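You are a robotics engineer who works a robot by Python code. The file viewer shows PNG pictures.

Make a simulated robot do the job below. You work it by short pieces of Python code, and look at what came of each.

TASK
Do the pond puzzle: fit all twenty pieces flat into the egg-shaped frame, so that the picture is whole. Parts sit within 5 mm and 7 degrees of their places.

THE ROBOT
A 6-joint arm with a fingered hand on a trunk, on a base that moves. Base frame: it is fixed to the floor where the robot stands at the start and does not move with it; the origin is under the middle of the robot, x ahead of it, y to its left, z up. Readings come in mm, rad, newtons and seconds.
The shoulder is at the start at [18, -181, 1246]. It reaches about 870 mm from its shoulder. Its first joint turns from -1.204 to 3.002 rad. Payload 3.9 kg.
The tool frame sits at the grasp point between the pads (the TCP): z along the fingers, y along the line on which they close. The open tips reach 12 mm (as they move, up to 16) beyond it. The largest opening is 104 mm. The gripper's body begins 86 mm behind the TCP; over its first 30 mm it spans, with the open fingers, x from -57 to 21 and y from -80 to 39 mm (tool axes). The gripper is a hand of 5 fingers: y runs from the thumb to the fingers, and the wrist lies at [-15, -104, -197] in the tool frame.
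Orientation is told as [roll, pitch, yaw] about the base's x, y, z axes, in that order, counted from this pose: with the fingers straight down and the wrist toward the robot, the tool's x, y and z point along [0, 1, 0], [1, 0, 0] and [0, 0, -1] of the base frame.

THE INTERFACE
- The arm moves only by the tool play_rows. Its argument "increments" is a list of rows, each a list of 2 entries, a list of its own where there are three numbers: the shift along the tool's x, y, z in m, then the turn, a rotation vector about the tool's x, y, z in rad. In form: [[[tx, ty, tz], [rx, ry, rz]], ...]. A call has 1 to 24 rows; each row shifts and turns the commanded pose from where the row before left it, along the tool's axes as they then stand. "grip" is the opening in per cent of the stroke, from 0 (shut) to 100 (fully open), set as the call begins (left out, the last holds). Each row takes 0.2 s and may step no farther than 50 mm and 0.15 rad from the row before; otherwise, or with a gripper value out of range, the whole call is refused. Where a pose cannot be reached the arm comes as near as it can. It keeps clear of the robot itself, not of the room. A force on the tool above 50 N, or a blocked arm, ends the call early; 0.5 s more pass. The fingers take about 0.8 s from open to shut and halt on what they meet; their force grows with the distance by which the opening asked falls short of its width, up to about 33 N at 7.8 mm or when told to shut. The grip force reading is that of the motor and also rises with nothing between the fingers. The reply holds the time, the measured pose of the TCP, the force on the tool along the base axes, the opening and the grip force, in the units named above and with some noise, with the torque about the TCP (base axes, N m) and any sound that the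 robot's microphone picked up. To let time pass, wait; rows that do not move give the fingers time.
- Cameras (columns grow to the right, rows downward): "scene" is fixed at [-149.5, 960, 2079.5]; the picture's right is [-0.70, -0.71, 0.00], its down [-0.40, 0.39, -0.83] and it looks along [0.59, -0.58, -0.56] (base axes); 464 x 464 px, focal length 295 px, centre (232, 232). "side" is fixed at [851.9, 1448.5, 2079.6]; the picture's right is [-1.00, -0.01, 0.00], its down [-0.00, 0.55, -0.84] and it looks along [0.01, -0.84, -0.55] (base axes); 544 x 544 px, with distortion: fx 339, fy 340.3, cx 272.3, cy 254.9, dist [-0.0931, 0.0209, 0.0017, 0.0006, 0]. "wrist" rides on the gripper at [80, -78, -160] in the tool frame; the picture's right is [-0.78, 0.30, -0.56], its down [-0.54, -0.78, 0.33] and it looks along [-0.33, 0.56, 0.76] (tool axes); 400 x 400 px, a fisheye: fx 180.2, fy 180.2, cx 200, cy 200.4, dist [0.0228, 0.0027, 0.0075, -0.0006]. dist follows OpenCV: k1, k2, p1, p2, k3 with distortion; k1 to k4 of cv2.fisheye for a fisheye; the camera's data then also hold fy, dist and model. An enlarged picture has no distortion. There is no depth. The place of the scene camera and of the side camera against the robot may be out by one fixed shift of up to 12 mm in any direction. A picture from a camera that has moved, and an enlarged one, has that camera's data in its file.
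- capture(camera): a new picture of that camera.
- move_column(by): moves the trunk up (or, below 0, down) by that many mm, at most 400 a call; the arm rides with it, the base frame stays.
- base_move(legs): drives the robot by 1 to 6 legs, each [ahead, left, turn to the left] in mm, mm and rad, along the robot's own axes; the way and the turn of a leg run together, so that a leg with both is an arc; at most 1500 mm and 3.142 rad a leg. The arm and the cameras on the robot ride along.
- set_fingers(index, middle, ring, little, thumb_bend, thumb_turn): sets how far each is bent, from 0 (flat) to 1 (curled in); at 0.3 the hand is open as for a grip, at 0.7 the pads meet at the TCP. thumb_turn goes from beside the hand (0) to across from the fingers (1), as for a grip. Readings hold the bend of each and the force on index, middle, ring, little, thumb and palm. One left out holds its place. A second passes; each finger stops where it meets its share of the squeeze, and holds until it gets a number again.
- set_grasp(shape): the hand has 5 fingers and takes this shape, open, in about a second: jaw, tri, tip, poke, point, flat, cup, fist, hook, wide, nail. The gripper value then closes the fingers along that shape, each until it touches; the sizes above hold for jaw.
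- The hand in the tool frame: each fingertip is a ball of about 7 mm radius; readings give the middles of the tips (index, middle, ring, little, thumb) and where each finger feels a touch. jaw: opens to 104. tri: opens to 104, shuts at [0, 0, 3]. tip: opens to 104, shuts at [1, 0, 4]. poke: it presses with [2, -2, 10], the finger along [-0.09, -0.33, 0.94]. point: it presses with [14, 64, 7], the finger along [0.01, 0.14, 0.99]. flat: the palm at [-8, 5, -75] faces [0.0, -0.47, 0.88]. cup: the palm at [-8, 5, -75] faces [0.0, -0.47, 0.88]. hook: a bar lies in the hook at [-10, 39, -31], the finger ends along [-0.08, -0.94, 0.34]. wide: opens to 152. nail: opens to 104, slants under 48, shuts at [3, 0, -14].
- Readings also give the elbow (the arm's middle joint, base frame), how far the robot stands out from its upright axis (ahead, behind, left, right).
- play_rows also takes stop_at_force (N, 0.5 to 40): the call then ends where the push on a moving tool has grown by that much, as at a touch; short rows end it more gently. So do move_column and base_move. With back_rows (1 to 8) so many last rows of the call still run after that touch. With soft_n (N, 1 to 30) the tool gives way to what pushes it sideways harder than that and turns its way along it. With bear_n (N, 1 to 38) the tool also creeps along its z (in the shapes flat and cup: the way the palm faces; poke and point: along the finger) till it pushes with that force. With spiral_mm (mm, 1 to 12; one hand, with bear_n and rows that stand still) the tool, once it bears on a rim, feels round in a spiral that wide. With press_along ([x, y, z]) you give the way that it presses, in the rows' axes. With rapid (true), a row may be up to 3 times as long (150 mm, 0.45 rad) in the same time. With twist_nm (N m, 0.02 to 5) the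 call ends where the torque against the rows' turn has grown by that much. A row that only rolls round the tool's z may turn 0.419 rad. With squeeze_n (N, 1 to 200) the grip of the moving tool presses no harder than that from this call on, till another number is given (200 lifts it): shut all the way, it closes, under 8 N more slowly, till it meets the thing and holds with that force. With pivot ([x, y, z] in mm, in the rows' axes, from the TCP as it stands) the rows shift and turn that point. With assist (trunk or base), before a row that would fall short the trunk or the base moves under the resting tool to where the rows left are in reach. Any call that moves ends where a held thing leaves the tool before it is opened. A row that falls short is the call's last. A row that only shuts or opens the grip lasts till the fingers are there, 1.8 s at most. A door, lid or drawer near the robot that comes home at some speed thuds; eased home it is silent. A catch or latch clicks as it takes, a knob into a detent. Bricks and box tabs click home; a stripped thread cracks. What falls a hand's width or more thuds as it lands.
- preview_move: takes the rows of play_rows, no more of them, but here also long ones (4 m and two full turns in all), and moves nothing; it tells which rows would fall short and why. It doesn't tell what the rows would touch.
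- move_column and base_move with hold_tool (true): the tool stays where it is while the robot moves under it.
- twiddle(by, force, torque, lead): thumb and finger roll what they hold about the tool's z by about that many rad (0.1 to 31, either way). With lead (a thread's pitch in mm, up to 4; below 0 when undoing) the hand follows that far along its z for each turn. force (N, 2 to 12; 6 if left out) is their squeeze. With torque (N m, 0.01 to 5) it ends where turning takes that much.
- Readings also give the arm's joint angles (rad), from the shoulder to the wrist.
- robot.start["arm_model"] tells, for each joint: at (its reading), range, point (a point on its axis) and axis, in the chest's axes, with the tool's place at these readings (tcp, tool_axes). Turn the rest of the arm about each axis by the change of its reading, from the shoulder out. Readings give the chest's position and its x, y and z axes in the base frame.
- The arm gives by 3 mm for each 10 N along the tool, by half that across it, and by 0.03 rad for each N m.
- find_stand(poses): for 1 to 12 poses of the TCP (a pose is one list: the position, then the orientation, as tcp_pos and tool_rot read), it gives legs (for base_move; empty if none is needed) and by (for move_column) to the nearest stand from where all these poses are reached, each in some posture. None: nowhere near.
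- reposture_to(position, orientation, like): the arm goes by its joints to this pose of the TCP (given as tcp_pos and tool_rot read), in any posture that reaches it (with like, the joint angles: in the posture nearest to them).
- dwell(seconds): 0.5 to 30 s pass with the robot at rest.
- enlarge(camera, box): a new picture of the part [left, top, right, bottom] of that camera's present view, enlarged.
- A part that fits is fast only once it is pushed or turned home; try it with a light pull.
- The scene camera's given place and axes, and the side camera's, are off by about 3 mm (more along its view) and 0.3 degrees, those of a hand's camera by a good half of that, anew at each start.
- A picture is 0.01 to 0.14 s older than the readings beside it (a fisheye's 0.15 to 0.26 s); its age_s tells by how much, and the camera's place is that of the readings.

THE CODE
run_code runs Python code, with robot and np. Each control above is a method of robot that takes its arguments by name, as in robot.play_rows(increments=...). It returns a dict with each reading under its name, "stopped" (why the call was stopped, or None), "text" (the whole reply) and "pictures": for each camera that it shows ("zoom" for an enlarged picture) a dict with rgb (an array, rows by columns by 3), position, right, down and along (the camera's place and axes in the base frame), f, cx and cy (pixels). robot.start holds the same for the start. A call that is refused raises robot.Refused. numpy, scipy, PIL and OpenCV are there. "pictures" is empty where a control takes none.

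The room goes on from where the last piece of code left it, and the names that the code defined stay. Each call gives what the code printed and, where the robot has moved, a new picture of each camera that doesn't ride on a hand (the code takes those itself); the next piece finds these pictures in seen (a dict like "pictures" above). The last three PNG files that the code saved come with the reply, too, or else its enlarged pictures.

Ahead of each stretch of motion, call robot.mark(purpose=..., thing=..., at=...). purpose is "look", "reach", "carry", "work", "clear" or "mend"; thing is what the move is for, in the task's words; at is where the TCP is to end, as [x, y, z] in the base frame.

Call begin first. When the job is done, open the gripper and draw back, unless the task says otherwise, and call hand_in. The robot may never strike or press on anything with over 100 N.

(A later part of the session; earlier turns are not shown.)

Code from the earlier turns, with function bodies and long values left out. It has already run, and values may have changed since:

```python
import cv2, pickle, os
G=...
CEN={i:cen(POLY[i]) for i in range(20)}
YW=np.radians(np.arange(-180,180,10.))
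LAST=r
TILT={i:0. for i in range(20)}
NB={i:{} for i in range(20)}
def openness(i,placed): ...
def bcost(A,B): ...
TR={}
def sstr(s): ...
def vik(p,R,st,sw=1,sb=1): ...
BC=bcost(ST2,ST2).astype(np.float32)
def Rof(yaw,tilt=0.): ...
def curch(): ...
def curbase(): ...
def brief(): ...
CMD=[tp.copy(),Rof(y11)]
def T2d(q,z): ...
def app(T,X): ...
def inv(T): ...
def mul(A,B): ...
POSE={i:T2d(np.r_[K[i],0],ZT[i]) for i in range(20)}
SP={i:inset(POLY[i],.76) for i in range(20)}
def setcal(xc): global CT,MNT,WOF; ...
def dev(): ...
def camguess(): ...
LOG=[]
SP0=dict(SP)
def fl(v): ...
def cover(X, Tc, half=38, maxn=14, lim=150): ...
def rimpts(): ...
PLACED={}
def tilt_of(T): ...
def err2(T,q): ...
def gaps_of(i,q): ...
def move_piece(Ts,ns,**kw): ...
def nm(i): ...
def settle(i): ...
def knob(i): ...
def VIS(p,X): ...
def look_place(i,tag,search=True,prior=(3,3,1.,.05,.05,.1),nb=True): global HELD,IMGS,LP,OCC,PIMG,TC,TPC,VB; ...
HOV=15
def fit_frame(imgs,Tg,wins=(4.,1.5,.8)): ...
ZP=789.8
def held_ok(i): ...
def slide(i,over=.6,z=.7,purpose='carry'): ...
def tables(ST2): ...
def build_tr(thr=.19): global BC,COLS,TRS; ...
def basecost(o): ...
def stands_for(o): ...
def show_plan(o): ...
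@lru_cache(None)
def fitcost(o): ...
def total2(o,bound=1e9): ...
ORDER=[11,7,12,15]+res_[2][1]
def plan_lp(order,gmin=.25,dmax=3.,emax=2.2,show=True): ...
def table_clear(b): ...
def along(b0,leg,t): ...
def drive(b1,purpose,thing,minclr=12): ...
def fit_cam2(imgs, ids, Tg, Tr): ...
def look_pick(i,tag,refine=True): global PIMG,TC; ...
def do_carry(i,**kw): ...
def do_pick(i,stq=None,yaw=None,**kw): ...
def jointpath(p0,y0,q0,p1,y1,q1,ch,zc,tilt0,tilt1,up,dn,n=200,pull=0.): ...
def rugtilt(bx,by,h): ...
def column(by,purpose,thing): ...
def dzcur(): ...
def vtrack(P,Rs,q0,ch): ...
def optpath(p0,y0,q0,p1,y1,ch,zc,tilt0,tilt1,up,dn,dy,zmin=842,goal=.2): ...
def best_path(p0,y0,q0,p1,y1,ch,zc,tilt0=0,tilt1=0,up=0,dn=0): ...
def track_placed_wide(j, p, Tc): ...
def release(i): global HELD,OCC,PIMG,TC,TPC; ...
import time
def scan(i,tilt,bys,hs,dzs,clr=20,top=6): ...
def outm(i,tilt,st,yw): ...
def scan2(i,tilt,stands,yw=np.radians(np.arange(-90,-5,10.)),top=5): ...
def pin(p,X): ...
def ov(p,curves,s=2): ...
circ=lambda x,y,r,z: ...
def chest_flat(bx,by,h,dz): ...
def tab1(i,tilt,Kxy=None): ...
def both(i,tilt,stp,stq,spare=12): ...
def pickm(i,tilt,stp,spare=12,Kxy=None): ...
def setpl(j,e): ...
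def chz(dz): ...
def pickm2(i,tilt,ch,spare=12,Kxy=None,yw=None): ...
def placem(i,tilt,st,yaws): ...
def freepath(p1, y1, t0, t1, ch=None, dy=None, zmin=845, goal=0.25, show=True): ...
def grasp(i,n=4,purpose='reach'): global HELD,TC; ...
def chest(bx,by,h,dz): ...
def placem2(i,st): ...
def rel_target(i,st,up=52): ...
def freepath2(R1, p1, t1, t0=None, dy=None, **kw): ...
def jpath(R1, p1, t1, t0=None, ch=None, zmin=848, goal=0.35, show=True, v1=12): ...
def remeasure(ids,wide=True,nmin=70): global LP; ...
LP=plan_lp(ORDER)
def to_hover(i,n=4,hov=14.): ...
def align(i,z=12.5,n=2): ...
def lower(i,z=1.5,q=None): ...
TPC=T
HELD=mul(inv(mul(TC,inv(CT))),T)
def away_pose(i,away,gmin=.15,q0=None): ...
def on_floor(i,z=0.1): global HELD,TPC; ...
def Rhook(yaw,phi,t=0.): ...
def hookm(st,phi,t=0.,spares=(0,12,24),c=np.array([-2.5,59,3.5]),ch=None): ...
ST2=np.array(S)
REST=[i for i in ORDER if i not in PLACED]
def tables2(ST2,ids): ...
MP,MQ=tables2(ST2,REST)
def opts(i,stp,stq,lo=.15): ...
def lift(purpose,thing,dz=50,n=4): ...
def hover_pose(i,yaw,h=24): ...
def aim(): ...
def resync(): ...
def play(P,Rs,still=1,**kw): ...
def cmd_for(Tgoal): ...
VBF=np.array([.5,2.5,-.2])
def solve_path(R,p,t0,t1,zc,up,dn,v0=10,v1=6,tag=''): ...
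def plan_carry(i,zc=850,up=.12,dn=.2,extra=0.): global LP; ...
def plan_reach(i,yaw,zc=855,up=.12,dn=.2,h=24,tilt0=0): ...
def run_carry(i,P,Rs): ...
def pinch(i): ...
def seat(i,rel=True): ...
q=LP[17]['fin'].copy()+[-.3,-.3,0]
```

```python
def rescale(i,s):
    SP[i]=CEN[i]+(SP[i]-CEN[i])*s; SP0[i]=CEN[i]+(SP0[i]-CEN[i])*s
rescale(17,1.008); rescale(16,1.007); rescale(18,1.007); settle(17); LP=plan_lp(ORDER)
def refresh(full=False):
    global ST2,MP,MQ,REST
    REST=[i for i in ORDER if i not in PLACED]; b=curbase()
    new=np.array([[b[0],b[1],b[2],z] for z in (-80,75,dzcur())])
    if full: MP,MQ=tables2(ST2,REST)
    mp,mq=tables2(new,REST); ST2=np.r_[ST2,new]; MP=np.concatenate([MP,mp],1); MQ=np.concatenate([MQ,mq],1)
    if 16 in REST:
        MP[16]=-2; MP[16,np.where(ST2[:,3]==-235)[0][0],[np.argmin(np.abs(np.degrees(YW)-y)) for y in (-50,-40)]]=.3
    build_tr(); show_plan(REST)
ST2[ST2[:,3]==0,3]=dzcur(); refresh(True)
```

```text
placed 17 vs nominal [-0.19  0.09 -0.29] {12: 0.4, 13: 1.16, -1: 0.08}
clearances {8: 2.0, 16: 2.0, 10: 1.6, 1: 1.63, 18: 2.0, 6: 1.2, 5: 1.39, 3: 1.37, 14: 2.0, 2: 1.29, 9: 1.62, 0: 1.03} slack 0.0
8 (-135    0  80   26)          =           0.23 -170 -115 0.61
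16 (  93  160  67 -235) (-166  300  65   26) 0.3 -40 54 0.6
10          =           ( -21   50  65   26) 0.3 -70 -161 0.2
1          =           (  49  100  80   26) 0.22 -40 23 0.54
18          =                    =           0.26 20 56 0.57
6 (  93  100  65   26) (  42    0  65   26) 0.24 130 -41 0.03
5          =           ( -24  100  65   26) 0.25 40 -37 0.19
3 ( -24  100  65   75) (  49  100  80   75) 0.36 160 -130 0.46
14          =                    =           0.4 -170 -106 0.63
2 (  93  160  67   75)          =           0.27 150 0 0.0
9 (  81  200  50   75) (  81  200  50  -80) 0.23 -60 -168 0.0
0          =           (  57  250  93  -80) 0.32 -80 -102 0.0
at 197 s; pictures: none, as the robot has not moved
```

```python
def ocost(o):
    v=TR[o[0]][-1]
    for b in o[1:]: v=(v[:,None]+TR[b]).min(0)
    return v.min()
done=[i for i in ORDER if i in PLACED]
for o in (REST,[16,8,10,1,18,6,5,3,14,2,9,0],[16,10,8,1,18,6,5,3,14,2,9,0],[16,8,10,18,6,1,5,3,14,2,9,0],[16,8,10,18,6,5,1,3,14,2,9,0],[18,16,8,10,6,1,5,3,14,2,9,0]):
    s=set(PLACED); op=[]
    for i in o: op.append(round(float(openness(i,s)),2)); s.add(i)
    print(o,round(float(ocost(o)),1),op); plan_lp(done+o)
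show_plan([16,8,10,1,18,6,5,3,14,2,9,0])
print({i:sorted(NB[i]) for i in REST})
```

```text
[8, 16, 10, 1, 18, 6, 5, 3, 14, 2, 9, 0] 26.1 [0.61, 0.6, 0.2, 0.54, 0.57, 0.03, 0.19, 0.46, 0.63, 0.0, 0.0, 0.0]
clearances {8: 2.0, 16: 2.0, 10: 1.6, 1: 1.63, 18: 2.0, 6: 1.2, 5: 1.39, 3: 1.37, 14: 2.0, 2: 1.29, 9: 1.62, 0: 1.03} slack 0.0
[16, 8, 10, 1, 18, 6, 5, 3, 14, 2, 9, 0] 24.0 [0.99, 0.0, 0.2, 0.54, 0.57, 0.03, 0.19, 0.46, 0.63, 0.0, 0.0, 0.0]
clearances {16: 2.0, 8: 0.84, 10: 1.88, 1: 1.56, 18: 2.0, 6: 1.24, 5: 1.37, 3: 1.35, 14: 2.0, 2: 1.2, 9: 1.57, 0: 0.85} slack 0.0
[16, 10, 8, 1, 18, 6, 5, 3, 14, 2, 9, 0] 24.3 [0.99, 0.7, 0.0, 0.54, 0.57, 0.03, 0.19, 0.46, 0.63, 0.0, 0.0, 0.0]
clearances {16: 2.0, 10: 2.0, 8: 0.83, 1: 1.56, 18: 2.0, 6: 1.2, 5: 1.41, 3: 1.37, 14: 2.0, 2: 1.2, 9: 1.58, 0: 0.87} slack 0.0
[16, 8, 10, 18, 6, 1, 5, 3, 14, 2, 9, 0] 23.1 [0.99, 0.0, 0.2, 0.57, 0.03, 0.54, 0.19, 0.46, 0.63, 0.0, 0.0, 0.0]
clearances {16: 2.0, 8: 0.84, 10: 1.88, 18: 2.0, 6: 1.24, 1: 1.56, 5: 1.37, 3: 1.35, 14: 2.0, 2: 1.2, 9: 1.57, 0: 0.85} slack 0.0
[16, 8, 10, 18, 6, 5, 1, 3, 14, 2, 9, 0] 23.0 [0.99, 0.0, 0.2, 0.57, 0.03, 0.19, 0.54, 0.46, 0.63, 0.0, 0.0, 0.0]
clearances {16: 2.0, 8: 0.84, 10: 1.88, 18: 2.0, 6: 1.24, 5: 1.37, 1: 1.56, 3: 1.35, 14: 2.0, 2: 1.2, 9: 1.57, 0: 0.85} slack 0.0
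[18, 16, 8, 10, 6, 1, 5, 3, 14, 2, 9, 0] 23.0 [0.87, 0.99, 0.0, 0.0, 0.03, 0.54, 0.19, 0.46, 0.63, 0.0, 0.0, 0.0]
clearances {18: 2.0, 16: 2.0, 8: 0.8, 10: 1.03, 6: 1.22, 1: 1.56, 5: 1.4, 3: 1.3, 14: 2.0, 2: 1.21, 9: 1.49, 0: 0.8} slack 0.0
16 (  93  160  67 -235) (-135    0  80   26) 0.3 -40 54 0.99
8          =                    =           0.23 -170 -115 0.0
10          =           (  42    0  65   26) 0.28 -70 -161 0.2
1          =           (  39   50  65  -80) 0.21 90 23 0.54
18          =           (  42    0  65  -80) 0.33 30 56 0.57
6          =                    =           0.26 130 -41 0.03
5 (  42    0  65   26) ( -24  100  65   26) 0.25 40 -37 0.19
3 ( -24  100  65   75) (  49  100  80   75) 0.36 160 -130 0.46
14          =                    =           0.4 -170 -106 0.63
2 (  93  160  67   75)          =           0.27 150 0 0.0
9 (  81  200  50   75) (  81  200  50  -80) 0.23 -60 -168 0.0
0          =           (  57  250  93  -80) 0.32 -80 -102 0.0
{8: [-1, 6, 10, 16, 17], 16: [-1, 1, 2, 6, 8], 10: [6, 8, 13, 17, 18], 1: [-1, 0, 2, 16], 18: [5, 6, 10, 13, 19], 6: [2, 5, 8, 10, 16, 18], 5: [2, 4, 6, 14, 18, 19], 3: [-1, 4, 9, 14], 14: [2, 3, 5, 9], 2: [0, 1, 5, 6, 14, 16], 9: [-1, 0, 3, 14], 0: [-1, 1, 2, 9]}
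at 197 s; pictures: none, as the robot has not moved
```

```python
def cands_for(i,nxt=None,thr=.2,n=8,same=False):
    rest=[j for j in REST if j!=i]; v=np.zeros(len(ST2))
    for b in rest[::-1]: v=(TR[b]+v[None]).min(1)
    m=np.minimum(MP[i][:,None,:],MQ[i][None,:,:]-.03); mm=m.max(2); tot=BC[-1][:,None]+BC+v[None]+5*np.clip(.36-mm,0,None); tot[mm<thr]=1e3
    for f in np.argsort(tot,axis=None)[:n]:
        a,b=np.unravel_index(f,tot.shape); print(round(float(tot[a,b]),2),sstr(ST2[a]),'=' if a==b else sstr(ST2[b]),round(float(mm[a,b]),2),round(np.degrees(YW[m[a,b].argmax()])),'rug',round(rugtilt(*ST2[a][:3])[1]),round(rugtilt(*ST2[b][:3])[1]))
cands_for(8,n=10)
for o in ([8,16,10,18,6,5,1,3,14,2,9,0],[8,16,10,18,6,1,5,3,14,2,9,0],[8,10,16,18,6,5,1,3,14,2,9,0],[8,10,18,16,6,5,1,3,14,2,9,0],[8,10,16,18,6,5,3,14,1,2,9,0],[8,10,16,18,6,5,3,14,2,1,9,0],[8,10,16,18,6,5,3,14,2,9,1,0],[8,10,16,18,6,5,3,14,2,9,0,1],[8,10,16,18,6,5,3,14,2,1,0,9]):
    s=set(PLACED); op=[]
    for i in o: op.append(round(float(openness(i,s)),2)); s.add(i)
    print(o,round(float(ocost(o)),1),op); plan_lp(done+o)
```

```text
26.41 (-135    0  80   26) = 0.23 -170 rug -109 -109
26.45 (-157  150  65   26) = 0.21 -100 rug -110 -110
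26.45 (  -5    0  80   75) = 0.32 -140 rug 21 21
26.54 (-148    0  65   26) = 0.23 130 rug -110 -110
26.57 (-151   50  65   26) = 0.2 120 rug -110 -110
26.71 ( -70    0  80   75) = 0.31 -160 rug -44 -44
26.74 (  55    0  80   75) = 0.24 -120 rug 81 81
26.88 (-110  350  50   26) = 0.27 -120 rug -54 -54
26.89 (-163  250  65   75) = 0.33 -110 rug -110 -110
26.91 (-160  200  65   75) = 0.31 -110 rug -110 -110
[8, 16, 10, 18, 6, 5, 1, 3, 14, 2, 9, 0] 25.3 [0.61, 0.6, 0.2, 0.57, 0.03, 0.19, 0.54, 0.46, 0.63, 0.0, 0.0, 0.0]
clearances {8: 2.0, 16: 2.0, 10: 1.6, 18: 2.0, 6: 1.2, 5: 1.39, 1: 1.63, 3: 1.37, 14: 2.0, 2: 1.29, 9: 1.62, 0: 1.03} slack 0.0
[8, 16, 10, 18, 6, 1, 5, 3, 14, 2, 9, 0] 25.3 [0.61, 0.6, 0.2, 0.57, 0.03, 0.54, 0.19, 0.46, 0.63, 0.0, 0.0, 0.0]
clearances {8: 2.0, 16: 2.0, 10: 1.6, 18: 2.0, 6: 1.2, 1: 1.63, 5: 1.39, 3: 1.37, 14: 2.0, 2: 1.29, 9: 1.62, 0: 1.03} slack 0.0
[8, 10, 16, 18, 6, 5, 1, 3, 14, 2, 9, 0] 24.9 [0.61, 0.2, 0.6, 0.57, 0.03, 0.19, 0.54, 0.46, 0.63, 0.0, 0.0, 0.0]
clearances {8: 2.0, 10: 1.6, 16: 2.0, 18: 2.0, 6: 1.2, 5: 1.39, 1: 1.63, 3: 1.37, 14: 2.0, 2: 1.29, 9: 1.62, 0: 1.03} slack 0.0
[8, 10, 18, 16, 6, 5, 1, 3, 14, 2, 9, 0] 25.6 [0.61, 0.2, 0.57, 0.6, 0.03, 0.19, 0.54, 0.46, 0.63, 0.0, 0.0, 0.0]
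clearances {8: 2.0, 10: 1.6, 18: 2.0, 16: 2.0, 6: 1.2, 5: 1.39, 1: 1.63, 3: 1.37, 14: 2.0, 2: 1.29, 9: 1.62, 0: 1.03} slack 0.0
[8, 10, 16, 18, 6, 5, 3, 14, 1, 2, 9, 0] 25.7 [0.61, 0.2, 0.6, 0.57, 0.03, 0.19, 0.46, 0.63, 0.54, 0.0, 0.0, 0.0]
clearances {8: 2.0, 10: 1.6, 16: 2.0, 18: 2.0, 6: 1.2, 5: 1.39, 3: 1.37, 14: 2.0, 1: 1.63, 2: 1.29, 9: 1.62, 0: 1.03} slack 0.0
[8, 10, 16, 18, 6, 5, 3, 14, 2, 1, 9, 0] 25.3 [0.61, 0.2, 0.6, 0.57, 0.03, 0.19, 0.46, 0.63, 0.17, 0.0, 0.0, 0.0]
clearances {8: 2.0, 10: 1.71, 16: 1.86, 18: 2.0, 6: 1.2, 5: 1.41, 3: 1.32, 14: 2.0, 2: 1.59, 1: 1.2, 9: 1.56, 0: 0.95} slack 0.0
[8, 10, 16, 18, 6, 5, 3, 14, 2, 9, 1, 0] 25.8 [0.61, 0.2, 0.6, 0.57, 0.03, 0.19, 0.46, 0.63, 0.17, 0.0, 0.0, 0.0]
clearances {8: 2.0, 10: 1.71, 16: 1.86, 18: 2.0, 6: 1.2, 5: 1.41, 3: 1.32, 14: 2.0, 2: 1.59, 9: 1.56, 1: 1.2, 0: 0.95} slack 0.0
[8, 10, 16, 18, 6, 5, 3, 14, 2, 9, 0, 1] 26.7 [0.61, 0.2, 0.6, 0.57, 0.03, 0.19, 0.46, 0.63, 0.17, 0.0, 0.0, 0.0]
clearances {8: 2.0, 10: 1.69, 16: 1.86, 18: 2.0, 6: 1.2, 5: 1.41, 3: 1.33, 14: 2.0, 2: 1.59, 9: 1.58, 0: 0.96, 1: 1.16} slack 0.0
[8, 10, 16, 18, 6, 5, 3, 14, 2, 1, 0, 9] 26.3 [0.61, 0.2, 0.6, 0.57, 0.03, 0.19, 0.46, 0.63, 0.17, 0.0, 0.0, 0.0]
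clearances {8: 2.0, 10: 1.71, 16: 1.86, 18: 2.0, 6: 1.2, 5: 1.42, 3: 1.29, 14: 2.0, 2: 1.61, 1: 1.2, 0: 0.96, 9: 1.22} slack 0.0
at 197 s; pictures: none, as the robot has not moved
```

```python
ORDER=done+[8,10,16,18,6,5,1,3,14,2,9,0]; REST=[i for i in ORDER if i not in PLACED]; LP=plan_lp(ORDER)
t0=time.time()
def fine(ids,bxs,bys,hs,dzs,top=10,wc=.03):
    SS=np.array([(bx,by,np.radians(h),dz) for bx in bxs for by in bys for h in hs for dz in dzs if table_clear((bx,by,np.radians(h)))[0]>32 and table_clear((bx,by,np.radians(h)))[1]>55 and abs(rugtilt(bx,by,np.radians(h))[1])>22])
    mp,mq=tables2(SS,ids); m=np.minimum(mp,mq)[ids]; best=m.max(2); c=bcost(np.r_[curbase(),dzcur()][None],SS)[0]
    for k in np.argsort(-(np.minimum(best.min(0),.36)-wc*c))[:top]: print(sstr(SS[k]),best[:,k].round(2),np.degrees(YW[m[:,k].argmax(1)]).round(),'cost',c[k].round(1),'rug',round(rugtilt(*SS[k][:3])[1]))
fine([8,10],[-150,-100,-60,10,40,70],[-50,0,50,100,160],[55,65,75,85],[dzcur(),75,100]); print(time.time()-t0)
```

```text
clearances {8: 2.0, 10: 1.6, 16: 2.0, 18: 2.0, 6: 1.2, 5: 1.39, 1: 1.63, 3: 1.37, 14: 2.0, 2: 1.29, 9: 1.62, 0: 1.03} slack 0.0
(-100   50  85   75) [0.27 0.42] [170. -70.] cost 2.5 rug -79
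( -60    0  85  100) [0.32 0.25] [-160.  -80.] cost 2.5 rug -42
(-100   50  75   75) [0.24 0.28] [-170.  -80.] cost 2.5 rug -65
( -60   50  75  100) [0.23 0.23] [-150.  -80.] cost 2.5 rug -25
(-100  160  65  100) [0.23 0.44] [-90. -70.] cost 2.7 rug -52
(-100  100  75   75) [0.22 0.34] [-170.  -70.] cost 2.5 rug -62
(  10   50  75   75) [0.21 0.24] [-130.  130.] cost 2.3 rug 45
( -60   50  75   75) [0.24 0.21] [-150.  -70.] cost 2.4 rug -25
(-100   50  85  100) [0.2  0.38] [-180.  -80.] cost 2.5 rug -79
(-100  100  85   75) [0.2  0.35] [170. -90.] cost 2.4 rug -76
9.609665632247925
at 197 s; pictures: none, as the robot has not moved
```

```python
print(vik(CMD[0]+[0,0,49],CMD[1],chz(75)))
r=column(49,'clear',nm(17)); brief()
Tg=camguess(); IMGS=cover(rimpts(),Tg); TC,d,n,rs=fit_frame(IMGS,Tg); print(d,n,rs); OCC=[(j,POSE[j]) for j in PLACED]
remeasure([17,12,13])
if LAST['tcp_pos'][2]>845:
    ok=drive((-95,35,np.radians(85)),'reach',nm(8)); print(resync()); brief(); print(dev())
    print(opts(8,curch(),curch())); print(opts(10,curch(),curch(),.25))
```

```text
(array([-0.13,  0.54,  0.  ,  1.94,  1.12, -1.44, -1.02]), array([0.57, 0.78, 0.76, 1.87, 9.  ]))
column 49 tcp [382.7, 440.1, 851.3] [0.007, 0.012, 2.643] cmd-expected [-0.22  0.34 -0.59] cmd-read [  0.22  -0.34 -48.41] travel [-425.0, 33.0] q [-0.136, 0.536, 0.0, 1.957, 1.105, -1.44, -1.011]
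t 198.6 tcp [382.7, 440.1, 851.3] rot [0.007, 0.012, 2.643] F [-0.1, -0.1, -0.2] open 30.2 gf 0.1 ff [0.0, 0.0, 0.1, 0.1, 0.0, 0.1] base [101.0, 161.1, 1.406] q [-0.136, 0.536, 0.0, 1.957, 1.105, -1.44, -1.011]
[ 1.34 -0.61  0.37 -0.    0.    0.  ] [99, 514, 242] 0.043729826012302915
17 moved [ 0.07 -0.21  0.05] 138 0.088 vs nominal [-0.12 -0.13 -0.24] {12: 0.18, 13: 1.07, -1: 0.02}
12 moved [-0.01 -0.01  0.04] 169 0.029 vs nominal [-0.14  0.43  0.05] {11: 0.8, 13: 0.35, 17: 0.2, -1: 0.61}
13 moved [ 0.1  -0.01  0.03] 153 0.049 vs nominal [ 0.24 -0.8  -0.58] {7: 0.23, 11: 0.51, 12: 0.42, 17: 1.17, 19: 1.41}
clearances {8: 2.0, 10: 1.6, 16: 2.0, 18: 2.0, 6: 1.2, 5: 1.4, 1: 1.64, 3: 1.37, 14: 2.0, 2: 1.27, 9: 1.63, 0: 1.03} slack 0.0
drive [-149.77  178.64    0.08] clear table/legs [35. 99.] tcp y range 335.0 440.0 z 851.0
landed [-98.6   34.3    1.49] off [-3.6  -0.7   0.37] clear [248. 226.] dev [ 3.86  1.9  -3.09  2.3   0.95 -3.96]
[-2.15 -1.81  0.01]
t 201.1 tcp [162.5, 338.6, 848.7] rot [0.007, 0.007, 2.726] F [-0.9, -0.7, 0.5] open 30.2 gf 0.1 ff [0.0, 0.1, 0.0, 0.0, 0.0, 0.0] base [-98.6, 34.3, 1.49] q [-0.173, 0.494, 0.0, 2.049, 1.037, -1.464, -0.97]
[ 1.71  0.1  -3.07  0.9   0.63  0.1 ]
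[(-180, 0.28, 0.45), (-175, 0.25, 0.49), (-170, 0.22, 0.54), (-165, 0.19, 0.58), (-160, 0.15, 0.62), (160, 0.18, 0.3), (165, 0.22, 0.33), (170, 0.24, 0.37), (175, 0.26, 0.41)]
[(-85, 0.27, 0.78), (-80, 0.3, 0.7), (-75, 0.34, 0.56)]
at 201 s; pictures: scene, side, 1425_zoom.png, 1427_zoom.png, 1428_zoom.png
```

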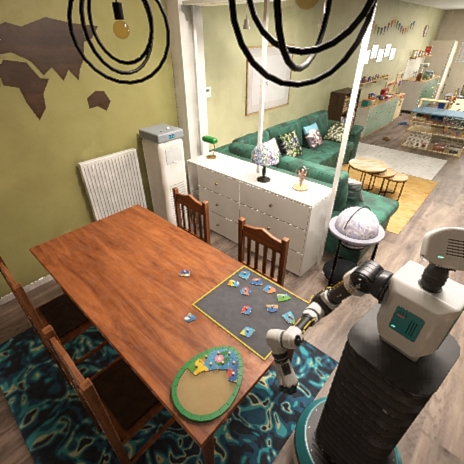

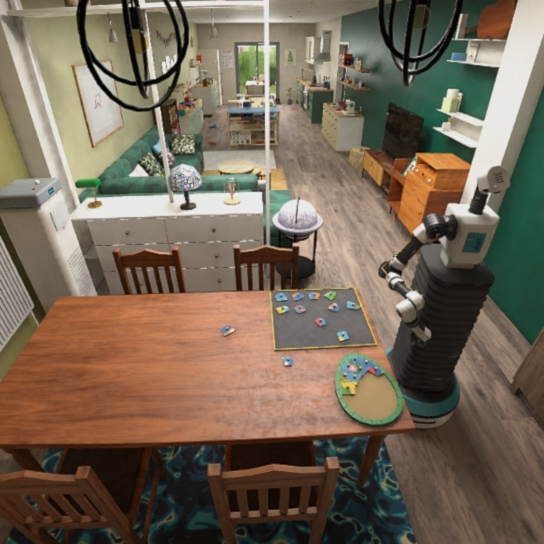

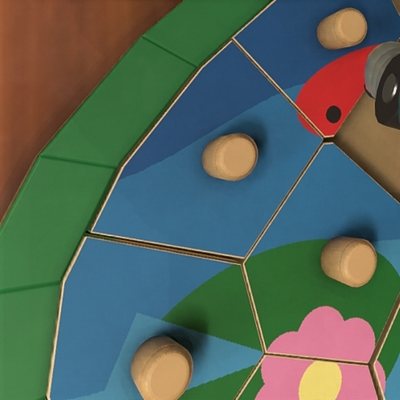

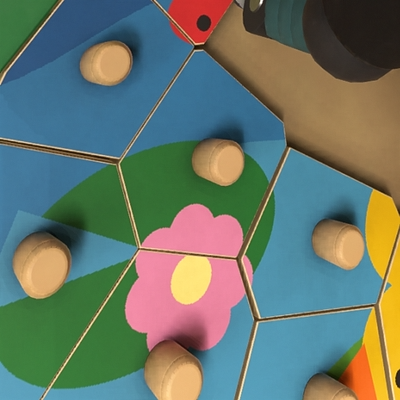

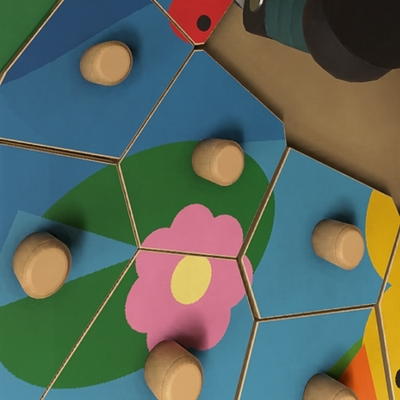

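```python
for y in (175,180,185):
    R,p=hover_pose(8,np.radians(y),0); print(y,vik(p,R,curch()),vik(p+[0,0,55],R,curch()))
P,Rs,ok=plan_reach(8,np.radians(180),up=0.02); print(P.round()[::2])
```

```text
175 (array([-0.57,  1.17,  0.  ,  0.83,  2.11, -1.45, -2.63]), array([0.37, 0.46, 1.96, 3.4 , 9.  ])) (array([-1.09,  1.49, -0.  ,  0.99,  2.69, -1.29, -2.77]), array([0.06, 0.28, 2.41, 4.24, 9.  ]))
180 (array([-0.56,  1.17,  0.  ,  0.85,  2.05, -1.47, -2.67]), array([0.33, 0.46, 1.96, 3.39, 9.  ])) (array([-1.08,  1.49, -0.  ,  1.01,  2.64, -1.29, -2.81]), array([0.07, 0.27, 2.41, 4.25, 9.  ]))
185 (array([-0.55,  1.17,  0.  ,  0.88,  2.  , -1.48, -2.71]), array([0.29, 0.47, 1.95, 3.38, 9.  ])) (array([-1.08,  1.5 , -0.  ,  1.04,  2.59, -1.29, -2.84]), array([0.07, 0.26, 2.42, 4.27, 9.  ]))
reach 8 yaw 180 margin [0.19 0.33 0.7  1.74] turn 24 130 0 rows 19 len 582.0 q [-0.76  1.29  0.    0.96  2.26 -1.39 -2.68] every row is in reach
[[175. 343. 853.]
 [230. 349. 854.]
 [310. 333. 855.]
 [385. 294. 855.]
 [448. 239. 855.]
 [496. 171. 855.]
 [525.  95. 855.]
 [525.  33. 854.]
 [515.   6. 840.]
 [515.   6. 825.]]
at 201 s; pictures: scene, side
```

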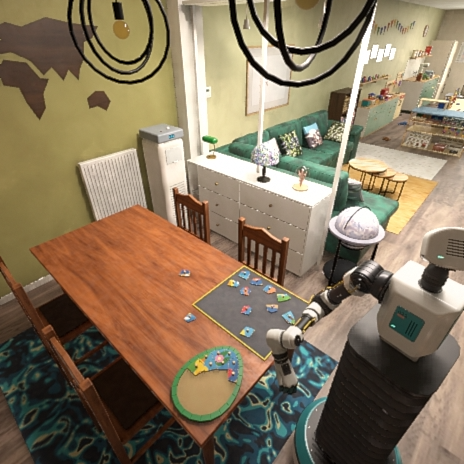

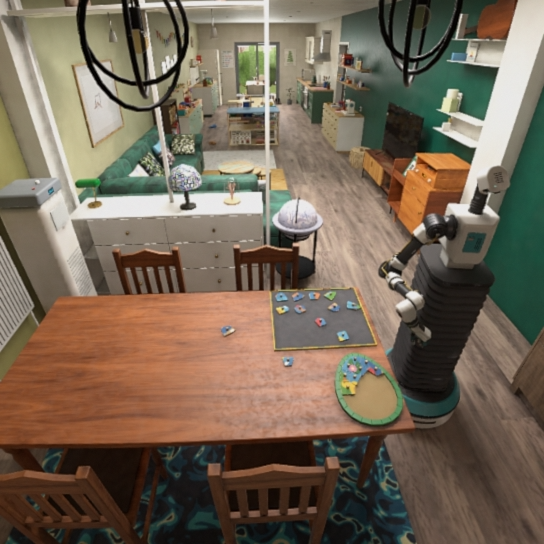

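```python
for L in LOG[-7:]:
    Tw=mul(L['Tc'],inv(CT)); print(L['tag'],round(L['t'],1),'cmd',L['cmd'][0],'read',L['read'][0],'vis',Tw[1],'q',L['q'])
def run_reach(i,P,Rs):
    robot.mark(purpose='reach',thing=nm(i),at=fl(P[-1]-[0,0,25])); r=play(P,Rs,still=3); brief(); print('dev',dev())
    if r['stopped']: return False
    look_pick(i,f'hover {i}'); os.replace('a.png','c.png')
    k=app(inv(mul(TC,inv(CT))),knob(i)); return np.abs(k[:2]).max()<7 or TILT[i]!=0
if run_reach(8,P,Rs):
    ok=grasp(8); print(ok)
    if ok: P,Rs,ok=plan_carry(8); print(P.round()[::2])
```

```text
open 168.5 cmd [487.5  487.53 803.08] read [490.1 488.4 804.1] vis [492.12 489.22 803.53] q [-0.51  1.05  0.    1.54  1.68 -1.51 -1.68]
hover 17 180.2 cmd [898.13 266.86 822.83] read [900.1 268.6 825.3] vis [901.57 273.5  823.55] q [ 0.06  0.97  0.    0.85  0.41 -1.02  1.33]
hover 192.4 cmd [383.86 443.51 817.05] read [383.  444.3 818.3] vis [385.65 446.63 818.43] q [-0.13  0.58  0.    2.01  1.13 -1.43 -0.95]
down 194.4 cmd [383.67 443.61 804.58] read [384.4 443.5 803.6] vis [385.89 445.64 804.34] q [-0.14  0.55  0.    1.98  1.11 -1.42 -1.  ]
slid 195.4 cmd [381.73 441.64 802.45] read [381.8 440.9 803.1] vis [383.66 443.38 803.54] q [-0.15  0.56  0.    1.98  1.12 -1.4  -1.01]
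slid 196.0 cmd [382.93 440.5  803.38] read [382.3 440.5 804.3] vis [384.22 442.06 803.18] q [-0.14  0.55  0.    1.98  1.11 -1.43 -1.  ]
open 197.3 cmd [382.93 440.5  803.38] read [383.4 439.8 802.9] vis [384.33 441.02 802.88] q [-0.14  0.55  0.    1.98  1.11 -1.43 -1.  ]
t 205.8 tcp [519.2, 8.4, 821.0] rot [-0.006, 0.0, 3.141] F [0.1, 1.0, -0.3] open 30.2 gf 0.1 ff [0.0, 0.0, 0.1, 0.0, 0.0, 0.0] base [-98.5, 34.4, 1.49] q [-0.789, 1.306, 0.0, 0.976, 2.299, -1.36, -2.688]
dev [ 4.64  2.07 -3.98  6.   -0.   -0.59]
[hover 8] ids [8, 3, 9, 10] cam fit [ 0.45 -1.18 -0.86] bias [ 0.01  0.02 -0.06 -0.  ] vis-cmd [ 5.15  2.66 -5.39] knob in tool [ 0.2   4.13 32.56] shape change 0.41 scale 1.0001
   before closing: knob off the pinch (across, along, down) [-0.08 -1.31 -1.31] tips [ 0.2 20.5  3.9] [ -0.6 -22.4   2.5]
t 209.1 tcp [513.1, 7.5, 798.9] rot [-0.006, 0.0, 3.141] F [0.3, -0.7, -0.2] open 8.9 gf 6.0 ff [4.7, 0.1, 0.1, 0.1, 4.7, 0.0] base [-98.5, 34.4, 1.49] q [-0.677, 1.222, 0.0, 0.946, 2.162, -1.388, -2.66]
tips [0.7, 9.2, 5.1] [0.0, -13.8, 2.8] touch [[1.2, 4.7, 4.6], None, None, None, [0.4, -8.2, 3.2]]
   in hand: moved [-1.24 -0.04 -0.37] [ 0.65 -0.11  2.19] 103 0.01 knob at pinch height [ 0.27 -1.05  2.56]
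True
clearances {8: 2.0, 10: 1.6, 16: 2.0, 18: 2.0, 6: 1.2, 5: 1.42, 1: 1.66, 3: 1.38, 14: 2.0, 2: 1.25, 9: 1.64, 0: 1.06} slack 0.0
carry 8 margin [0.28 0.37 0.46 1.65] turn -116 opt [[88.2, 64.5, -3.2, -0.2], [-0.9, 32.5, -1.2, 0.1]] rows 20 len 595.0 q [ 0.2   0.37  0.    1.38  0.14 -0.97  0.37] every row is in reach
[[509.   6. 819.]
 [527.  46. 836.]
 [550. 120. 842.]
 [556. 200. 845.]
 [538. 281. 846.]
 [495. 353. 847.]
 [438. 414. 848.]
 [388. 462. 848.]
 [363. 496. 842.]
 [362. 497. 823.]]
at 209 s; pictures: scene, side, c.png, b.png
```

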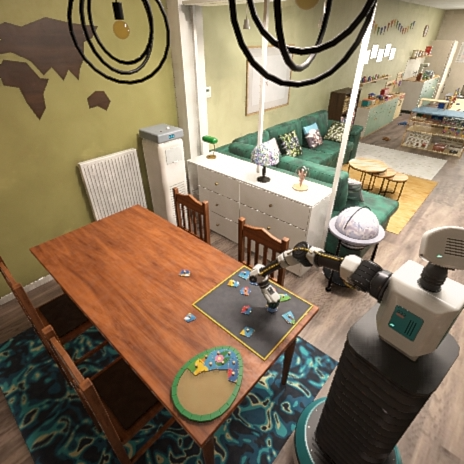

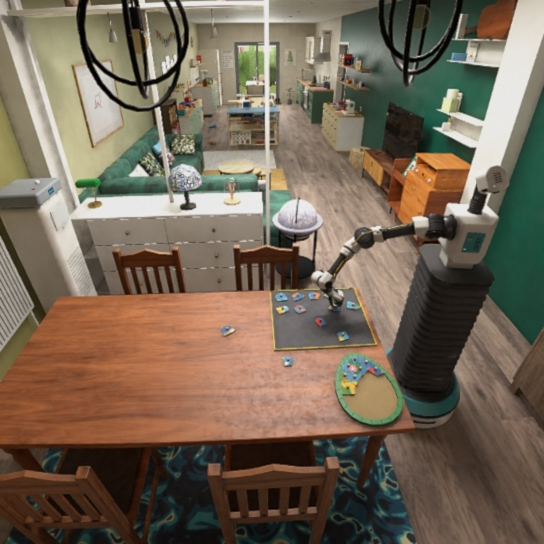

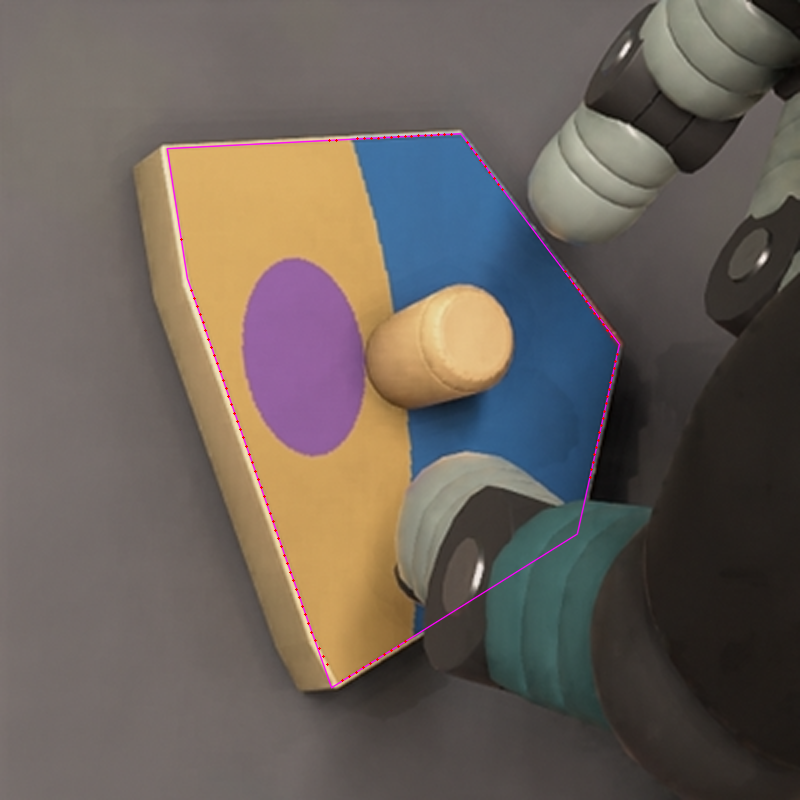

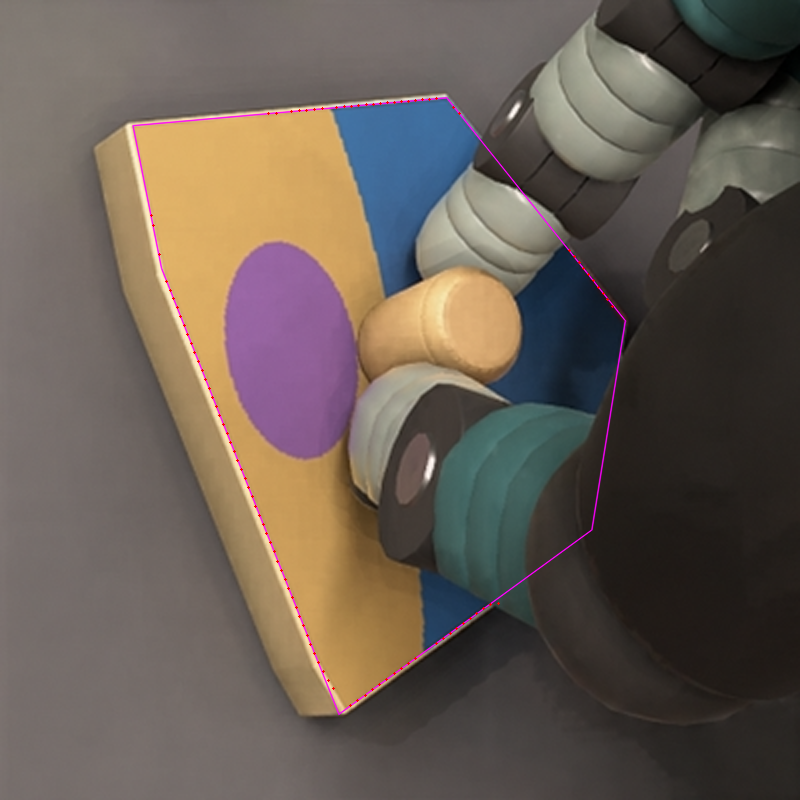

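```python
print(dev())
def bias():
    d=dev()[:3]; return np.array([.5,2.5,-.3])+d*np.clip((np.linalg.norm(d)-1.5)/2,0,.85)
def plan_carry(i,zc=850,up=.12,dn=.2,extra=0.):
    global LP,VBF
    VBF=bias(); LP=plan_lp(ORDER); R,p=mul(T2d(LP[i]['drop'],ZP+HOV+extra),inv(HELD)); p=p-VBF
    P,Rs,ok=solve_path(R,p,TILT[i],TILT[i],zc,up,dn,v1=6 if extra==0 else 14,tag=f'carry {i}')
    return P,Rs,ok
_op=optpath
def optpath(p0,y0,q0,p1,y1,ch,zc,tilt0,tilt1,up,dn,dy,zmin=None,goal=.2): return _op(p0,y0,q0,p1,y1,ch,zc,tilt0,tilt1,up,dn,dy,zmin=845-min(0,bias()[2]) if zmin is None else zmin,goal=goal)
P,Rs,ok=plan_carry(8,zc=853); print(VBF,P.round()[::2])
if ok: run_carry(8,P,Rs); print(LP[8],gaps_of(8,LP[8]['drop']))
```

```text
[ 3.61  1.21 -6.31  6.   -0.   -0.59]
clearances {8: 2.0, 10: 1.6, 16: 2.0, 18: 2.0, 6: 1.2, 5: 1.42, 1: 1.66, 3: 1.38, 14: 2.0, 2: 1.25, 9: 1.64, 0: 1.06} slack 0.0
carry 8 margin [0.24 0.37 0.46 1.64] turn -116 80 0 rows 19 len 574.0 q [ 0.19  0.37  0.    1.41  0.14 -0.99  0.38] every row is in reach
[ 3.57  3.53 -5.67] [[509.   6. 820.]
 [522.  49. 843.]
 [530. 130. 850.]
 [522. 217. 853.]
 [499. 301. 853.]
 [464. 376. 853.]
 [422. 437. 853.]
 [379. 480. 850.]
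 [359. 496. 836.]
 [359. 496. 822.]]
t 214.6 tcp [358.0, 497.3, 823.4] rot [0.007, -0.005, 1.111] F [1.1, 0.0, -0.3] open 8.4 gf 6.2 ff [5.0, 0.0, 0.0, 0.0, 4.8, 0.0] base [-98.5, 34.4, 1.49] q [0.171, 0.377, 0.0, 1.433, 0.14, -0.995, 0.394]
dev [-0.79  1.24  1.07  3.32 -0.25 -0.86]
[hover] cam fit [-0.64 -0.5  -0.65] [225, 412, 192] 0.056 | vis-cmd [-0.15  3.1  -0.33] [ 5.7  3.2 -4.5] F [1.1, 0.0, -0.3] ff 5.0 4.8
   neighbours moved  11:none 7:[ 0.14 -0.1   0.03](56,0.05) 12:[ 0.06 -0.14  0.02](169,0.08) 15:unseen 4:unseen 13:[-0.11 -0.13  0.17](99,0.05) 19:unseen 17:[-0.05  0.07 -0.15](109,0.10)
   slip [-0.48  0.15 -0.68] [-1.13  0.26 -2.65] 129 5 0.017 | z 19.66 tilt [0.45 0.78] vs drop [-4.15 -0.22 -2.74] vs fin [-3.44  1.98 -2.74] gaps {17: 3.3, -1: -2.99}
   knob in pinch [ 0.8  -0.95  3.25] tips mid [ 1.55 -1.8   3.45] open 8.4 dev [-0.79  1.24  1.07]
{'fin': array([359.94, 496.91,   4.29]), 'drop': array([360.66, 499.11,   4.29]), 'c': np.float64(2.0)} {17: 1.98, -1: 2.0}
at 215 s; pictures: scene, side, a.png
```

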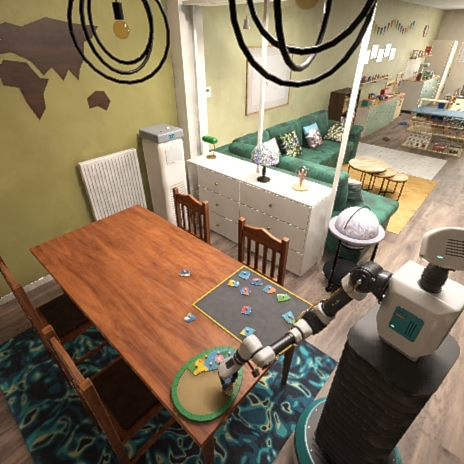

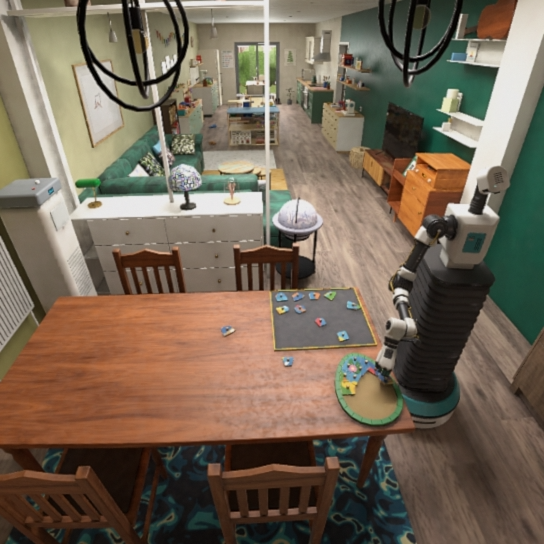

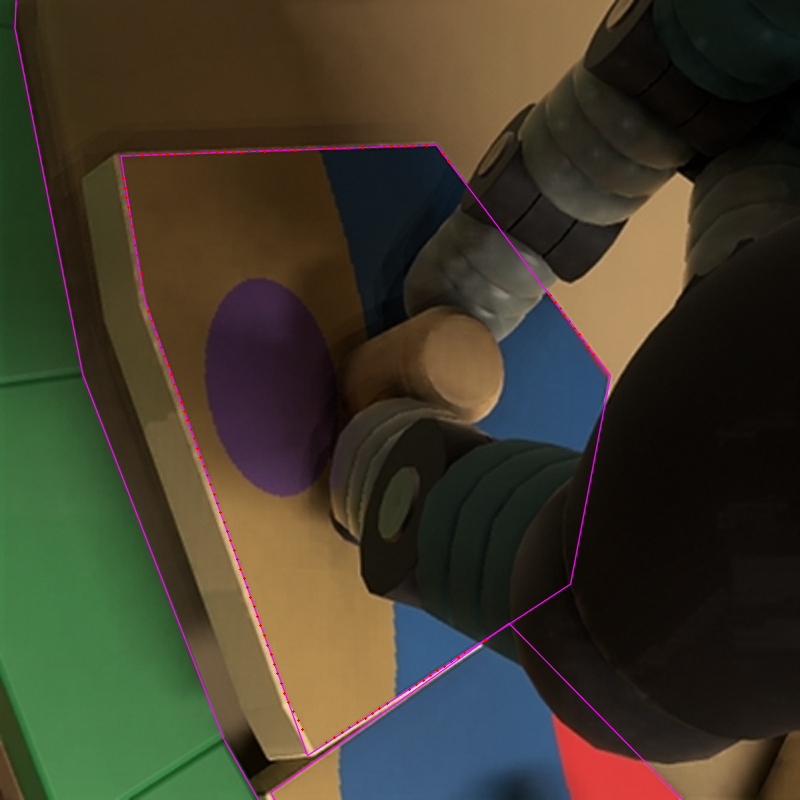

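```python
def bias(): return np.array([.5,2.7,-.2])
def lower(i,z=2.2,q=None):
    q=LP[i]['drop'] if q is None else q; z0=TPC[1][2]-ZP; e=np.linalg.norm(err2(TPC,q)[:2])
    robot.mark(purpose='carry',thing=nm(i),at=fl(cmd_for(T2d(q,ZP+z))[1]))
    z1=max(min(z0-.8,13.),z)
    Ts=[T2d(q,ZP+z1),T2d(q,ZP+z)]; ns=[1 if z0<13.9 else 2,3]
    if e>1.5 and z0>14: Ts=[T2d(q,ZP+(z0+z1)/2)]+Ts; ns=[1,1,3]
    r=move_piece(Ts,ns,stop_at_force=2.5); look_place(i,'down'); return r
LP[8]['drop']=LP[8]['fin']+1.3*(LP[8]['drop']-LP[8]['fin'])
r=lower(8); pinch(8); brief()
```

```text
[down] cam fit [-2.6   1.24  0.14] [213, 399, 179] 0.059 | vis-cmd [-0.24  2.    0.83] [-1.8  5.3 -4. ] F [0.5, -0.8, -0.4] ff 4.9 4.9
   neighbours moved  17:[-0.12  0.11  0.05](118,0.10)
   slip [ 0.23 -0.14 -0.04] [-0.17  0.    1.24] 132 5 0.016 | z 3.32 tilt [0.1 0.6] vs drop [ 0.35 -0.79  1.31] vs fin [1.07 1.41 1.31] gaps {17: 0.47, -1: 1.56}
   knob in pinch [ 0.55 -0.96  3.29] tips mid [ 1.05 -1.8   3.8 ] open 8.4 dev [ 1.05 -1.56  1.42]
t 216.1 tcp [364.1, 495.3, 806.3] rot [0.004, -0.014, 1.158] F [0.5, -0.8, -0.4] open 8.4 gf 5.7 ff [4.9, 0.0, 0.0, 0.0, 4.9, 0.0] base [-98.5, 34.4, 1.49] q [0.173, 0.38, 0.0, 1.37, 0.18, -0.916, 0.325]
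at 216 s; pictures: scene, side, a.png
```

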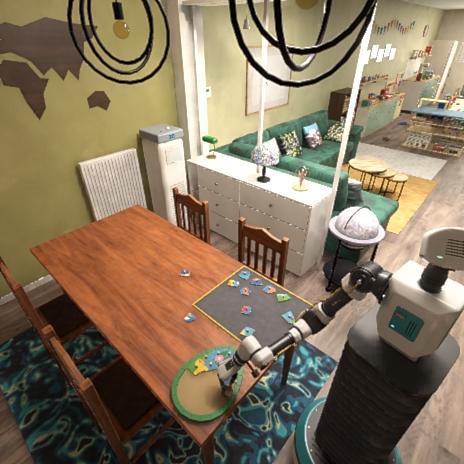

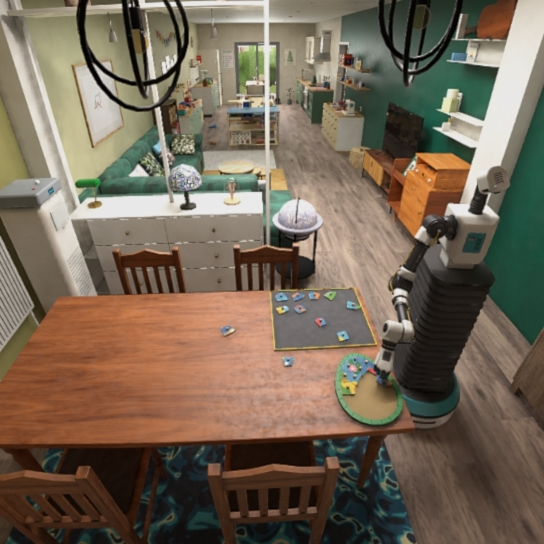

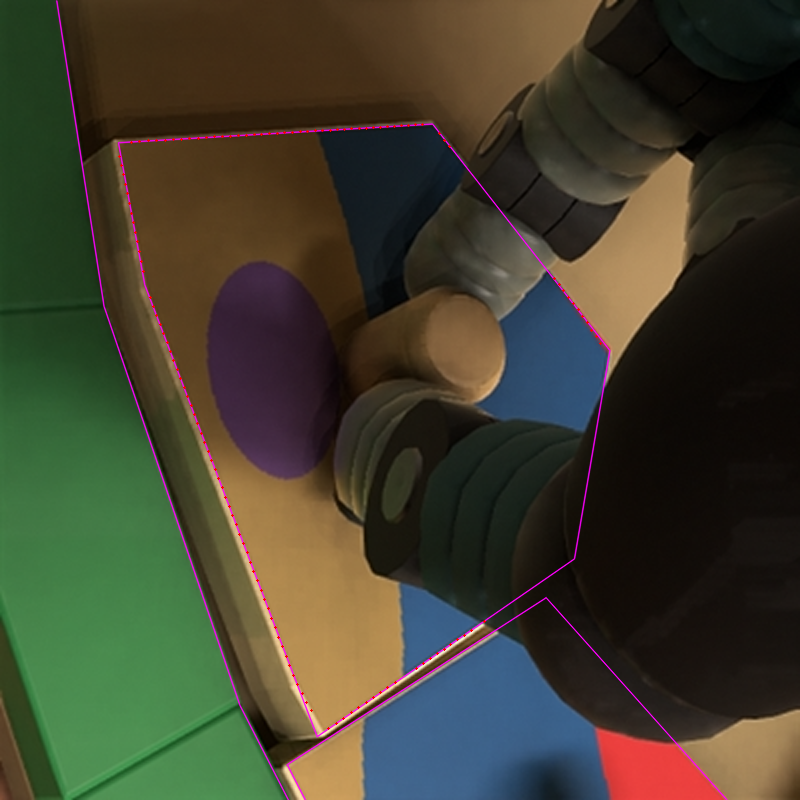

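```python
def finish(i,z=.9,tol=1.1):
    slide(i,z=z,over=.45); pinch(i)
    if held_ok(i) and TPC[1][2]-ZP<3.2 and np.abs(err2(TPC,LP[i]['fin'])[:2]).max()<tol and abs(err2(TPC,LP[i]['fin'])[2])<1.5 and np.abs(tilt_of(TPC)).max()<4.5:
        release(i); return True
    return False
print(gaps_of(8,LP[8]['fin'])); print(finish(8)); brief()
```

```text
{17: 0.34, -1: 0.25}
[slid] cam fit [-0.47  1.11  0.01] [227, 396, 175] 0.056 | vis-cmd [0.34 2.51 0.87] [ 3.8  4.8 -2.7] F [0.2, -0.5, -0.2] ff 5.0 4.9
   neighbours moved  17:[ 0.08 -0.04  0.02](115,0.09)
   slip [-0.02 -0.13  0.25] [-0.08 -0.05  0.23] 129 5 0.014 | z 1.19 tilt [-0.09 -0.23] vs drop [-0.44 -2.06  0.27] vs fin [0.28 0.14 0.27] gaps {17: 0.21, -1: 0.7}
   knob in pinch [ 0.53 -1.08  3.03] tips mid [ 1.05 -1.8   3.8 ] open 8.4 dev [-0.5  -0.92  1.52]
[open] cam fit [-0.34  1.1  -0.16] [216, 395, 178] 0.055 | vis-cmd [0.26 2.49 0.71] [ 3.3  5.5 -2.8] F [0.1, 0.0, 0.2] ff 0.1 0.0
   neighbours moved  17:[-0.02  0.07  0.06](110,0.03)
   slip [ 0.37 -0.18  0.25] [-0.03 -0.41 -0.63] 120 6 0.021 | z 0.09 tilt [-0.37  0.06] vs drop [-0.15 -2.29 -0.35] vs fin [ 0.57 -0.09 -0.35] gaps {17: 0.16, -1: 0.52}
placed 8 vs nominal [1.04 0.25 0.22] {17: 0.13, -1: 0.58}
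True
t 218.3 tcp [361.0, 494.0, 804.0] rot [0.009, -0.031, 1.136] F [0.1, 0.0, 0.2] open 28.1 gf 0.1 ff [0.1, 0.0, 0.1, 0.0, 0.0, 0.0] base [-98.5, 34.4, 1.49] q [0.157, 0.375, 0.0, 1.377, 0.152, -0.897, 0.361]
at 218 s; pictures: scene, side, a.png
```

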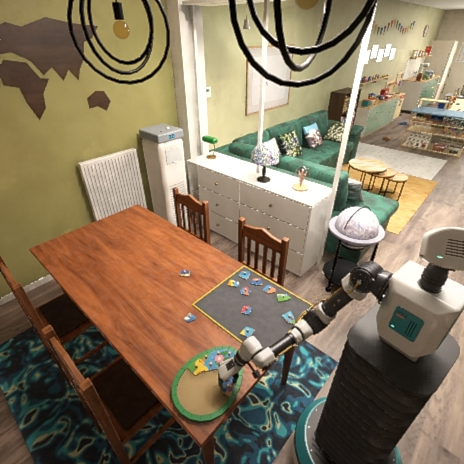

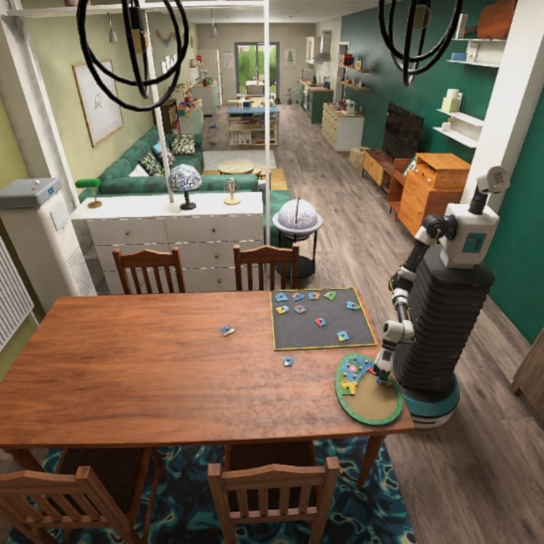

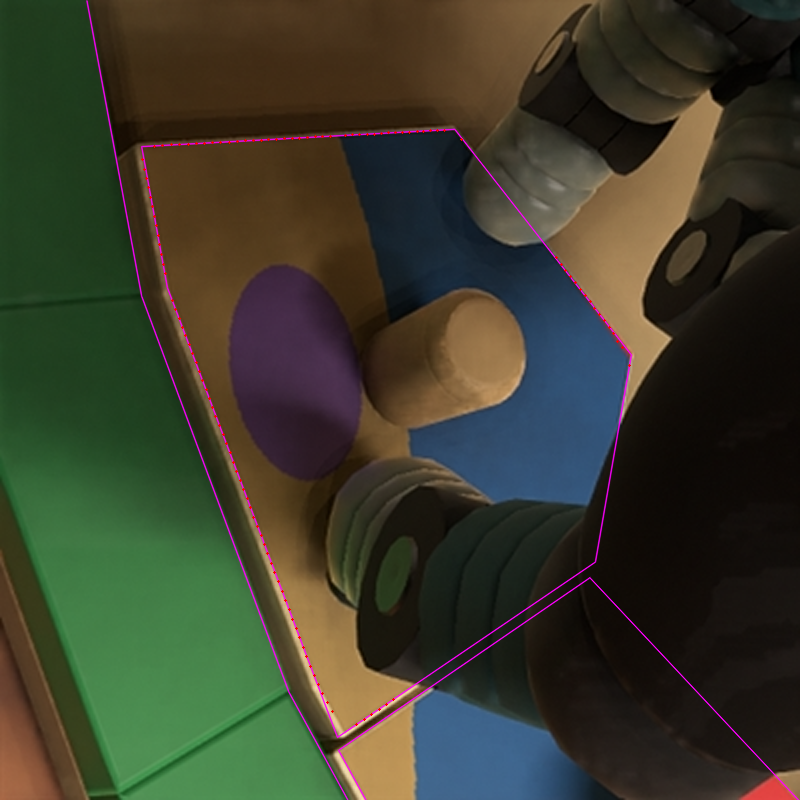

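```python
LP=plan_lp(ORDER); print(opts(10,curch(),curch(),.1))
for y in (-85,-78,-72):
    R,p=hover_pose(10,np.radians(y),0); print(y,vik(p,R,curch()),vik(p+[0,0,55],R,curch())[1],vik(np.r_[G[10][:2],803],Rof(np.radians(y)+G[10][2]),curch()))
P,Rs,ok=plan_reach(10,np.radians(-78)); print(P.round()[::2])
```

```text
clearances {10: 1.6, 16: 2.0, 18: 1.63, 6: 1.2, 5: 1.33, 1: 1.68, 3: 1.35, 14: 2.0, 2: 1.31, 9: 1.6, 0: 1.0} slack 0.0
[(-95, 0.17, 0.86), (-90, 0.24, 0.84), (-85, 0.27, 0.8), (-80, 0.3, 0.74), (-75, 0.34, 0.63), (-70, 0.38, 0.42)]
-85 (array([ 0.08,  0.86,  0.  ,  0.79,  0.53, -1.64,  2.43]), array([0.37, 0.55, 1.4 , 2.51, 9.  ])) [0.26 0.52 1.72 2.95 9.  ] (array([ 0.4 ,  0.63,  0.  ,  0.97,  1.12, -1.07, -1.01]), array([0.93, 0.82, 1.04, 2.27, 9.  ]))
-78 (array([-0.02,  0.88,  0.  ,  0.91,  0.54, -1.61,  2.4 ]), array([0.39, 0.63, 1.42, 2.52, 9.  ])) [0.32 0.5  1.78 3.05 9.  ] (array([ 0.48,  0.63,  0.  ,  0.85,  1.15, -1.15, -1.2 ]), array([0.82, 0.73, 1.08, 2.38, 9.  ]))
-72 (array([-0.1 ,  0.9 ,  0.  ,  1.  ,  0.55, -1.58,  2.37]), array([0.43, 0.67, 1.45, 2.54, 9.  ])) [0.38 0.46 1.85 3.17 9.  ] (array([ 0.58,  0.61,  0.  ,  0.71,  1.15, -1.21, -1.37]), array([0.67, 0.56, 1.13, 2.52, 9.  ]))
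reach 10 yaw -78 margin [0.32 0.53 0.46 1.65] turn -143 0 0 rows 22 len 479.0 q [-0.12  0.96  0.    1.06  0.66 -1.67  2.46] every row is in reach
[[362. 495. 818.]
 [382. 464. 844.]
 [410. 421. 851.]
 [437. 379. 854.]
 [465. 336. 855.]
 [493. 294. 855.]
 [520. 251. 855.]
 [548. 209. 855.]
 [576. 166. 854.]
 [601. 127. 850.]
 [606. 119. 832.]]
at 218 s; pictures: scene, side
```

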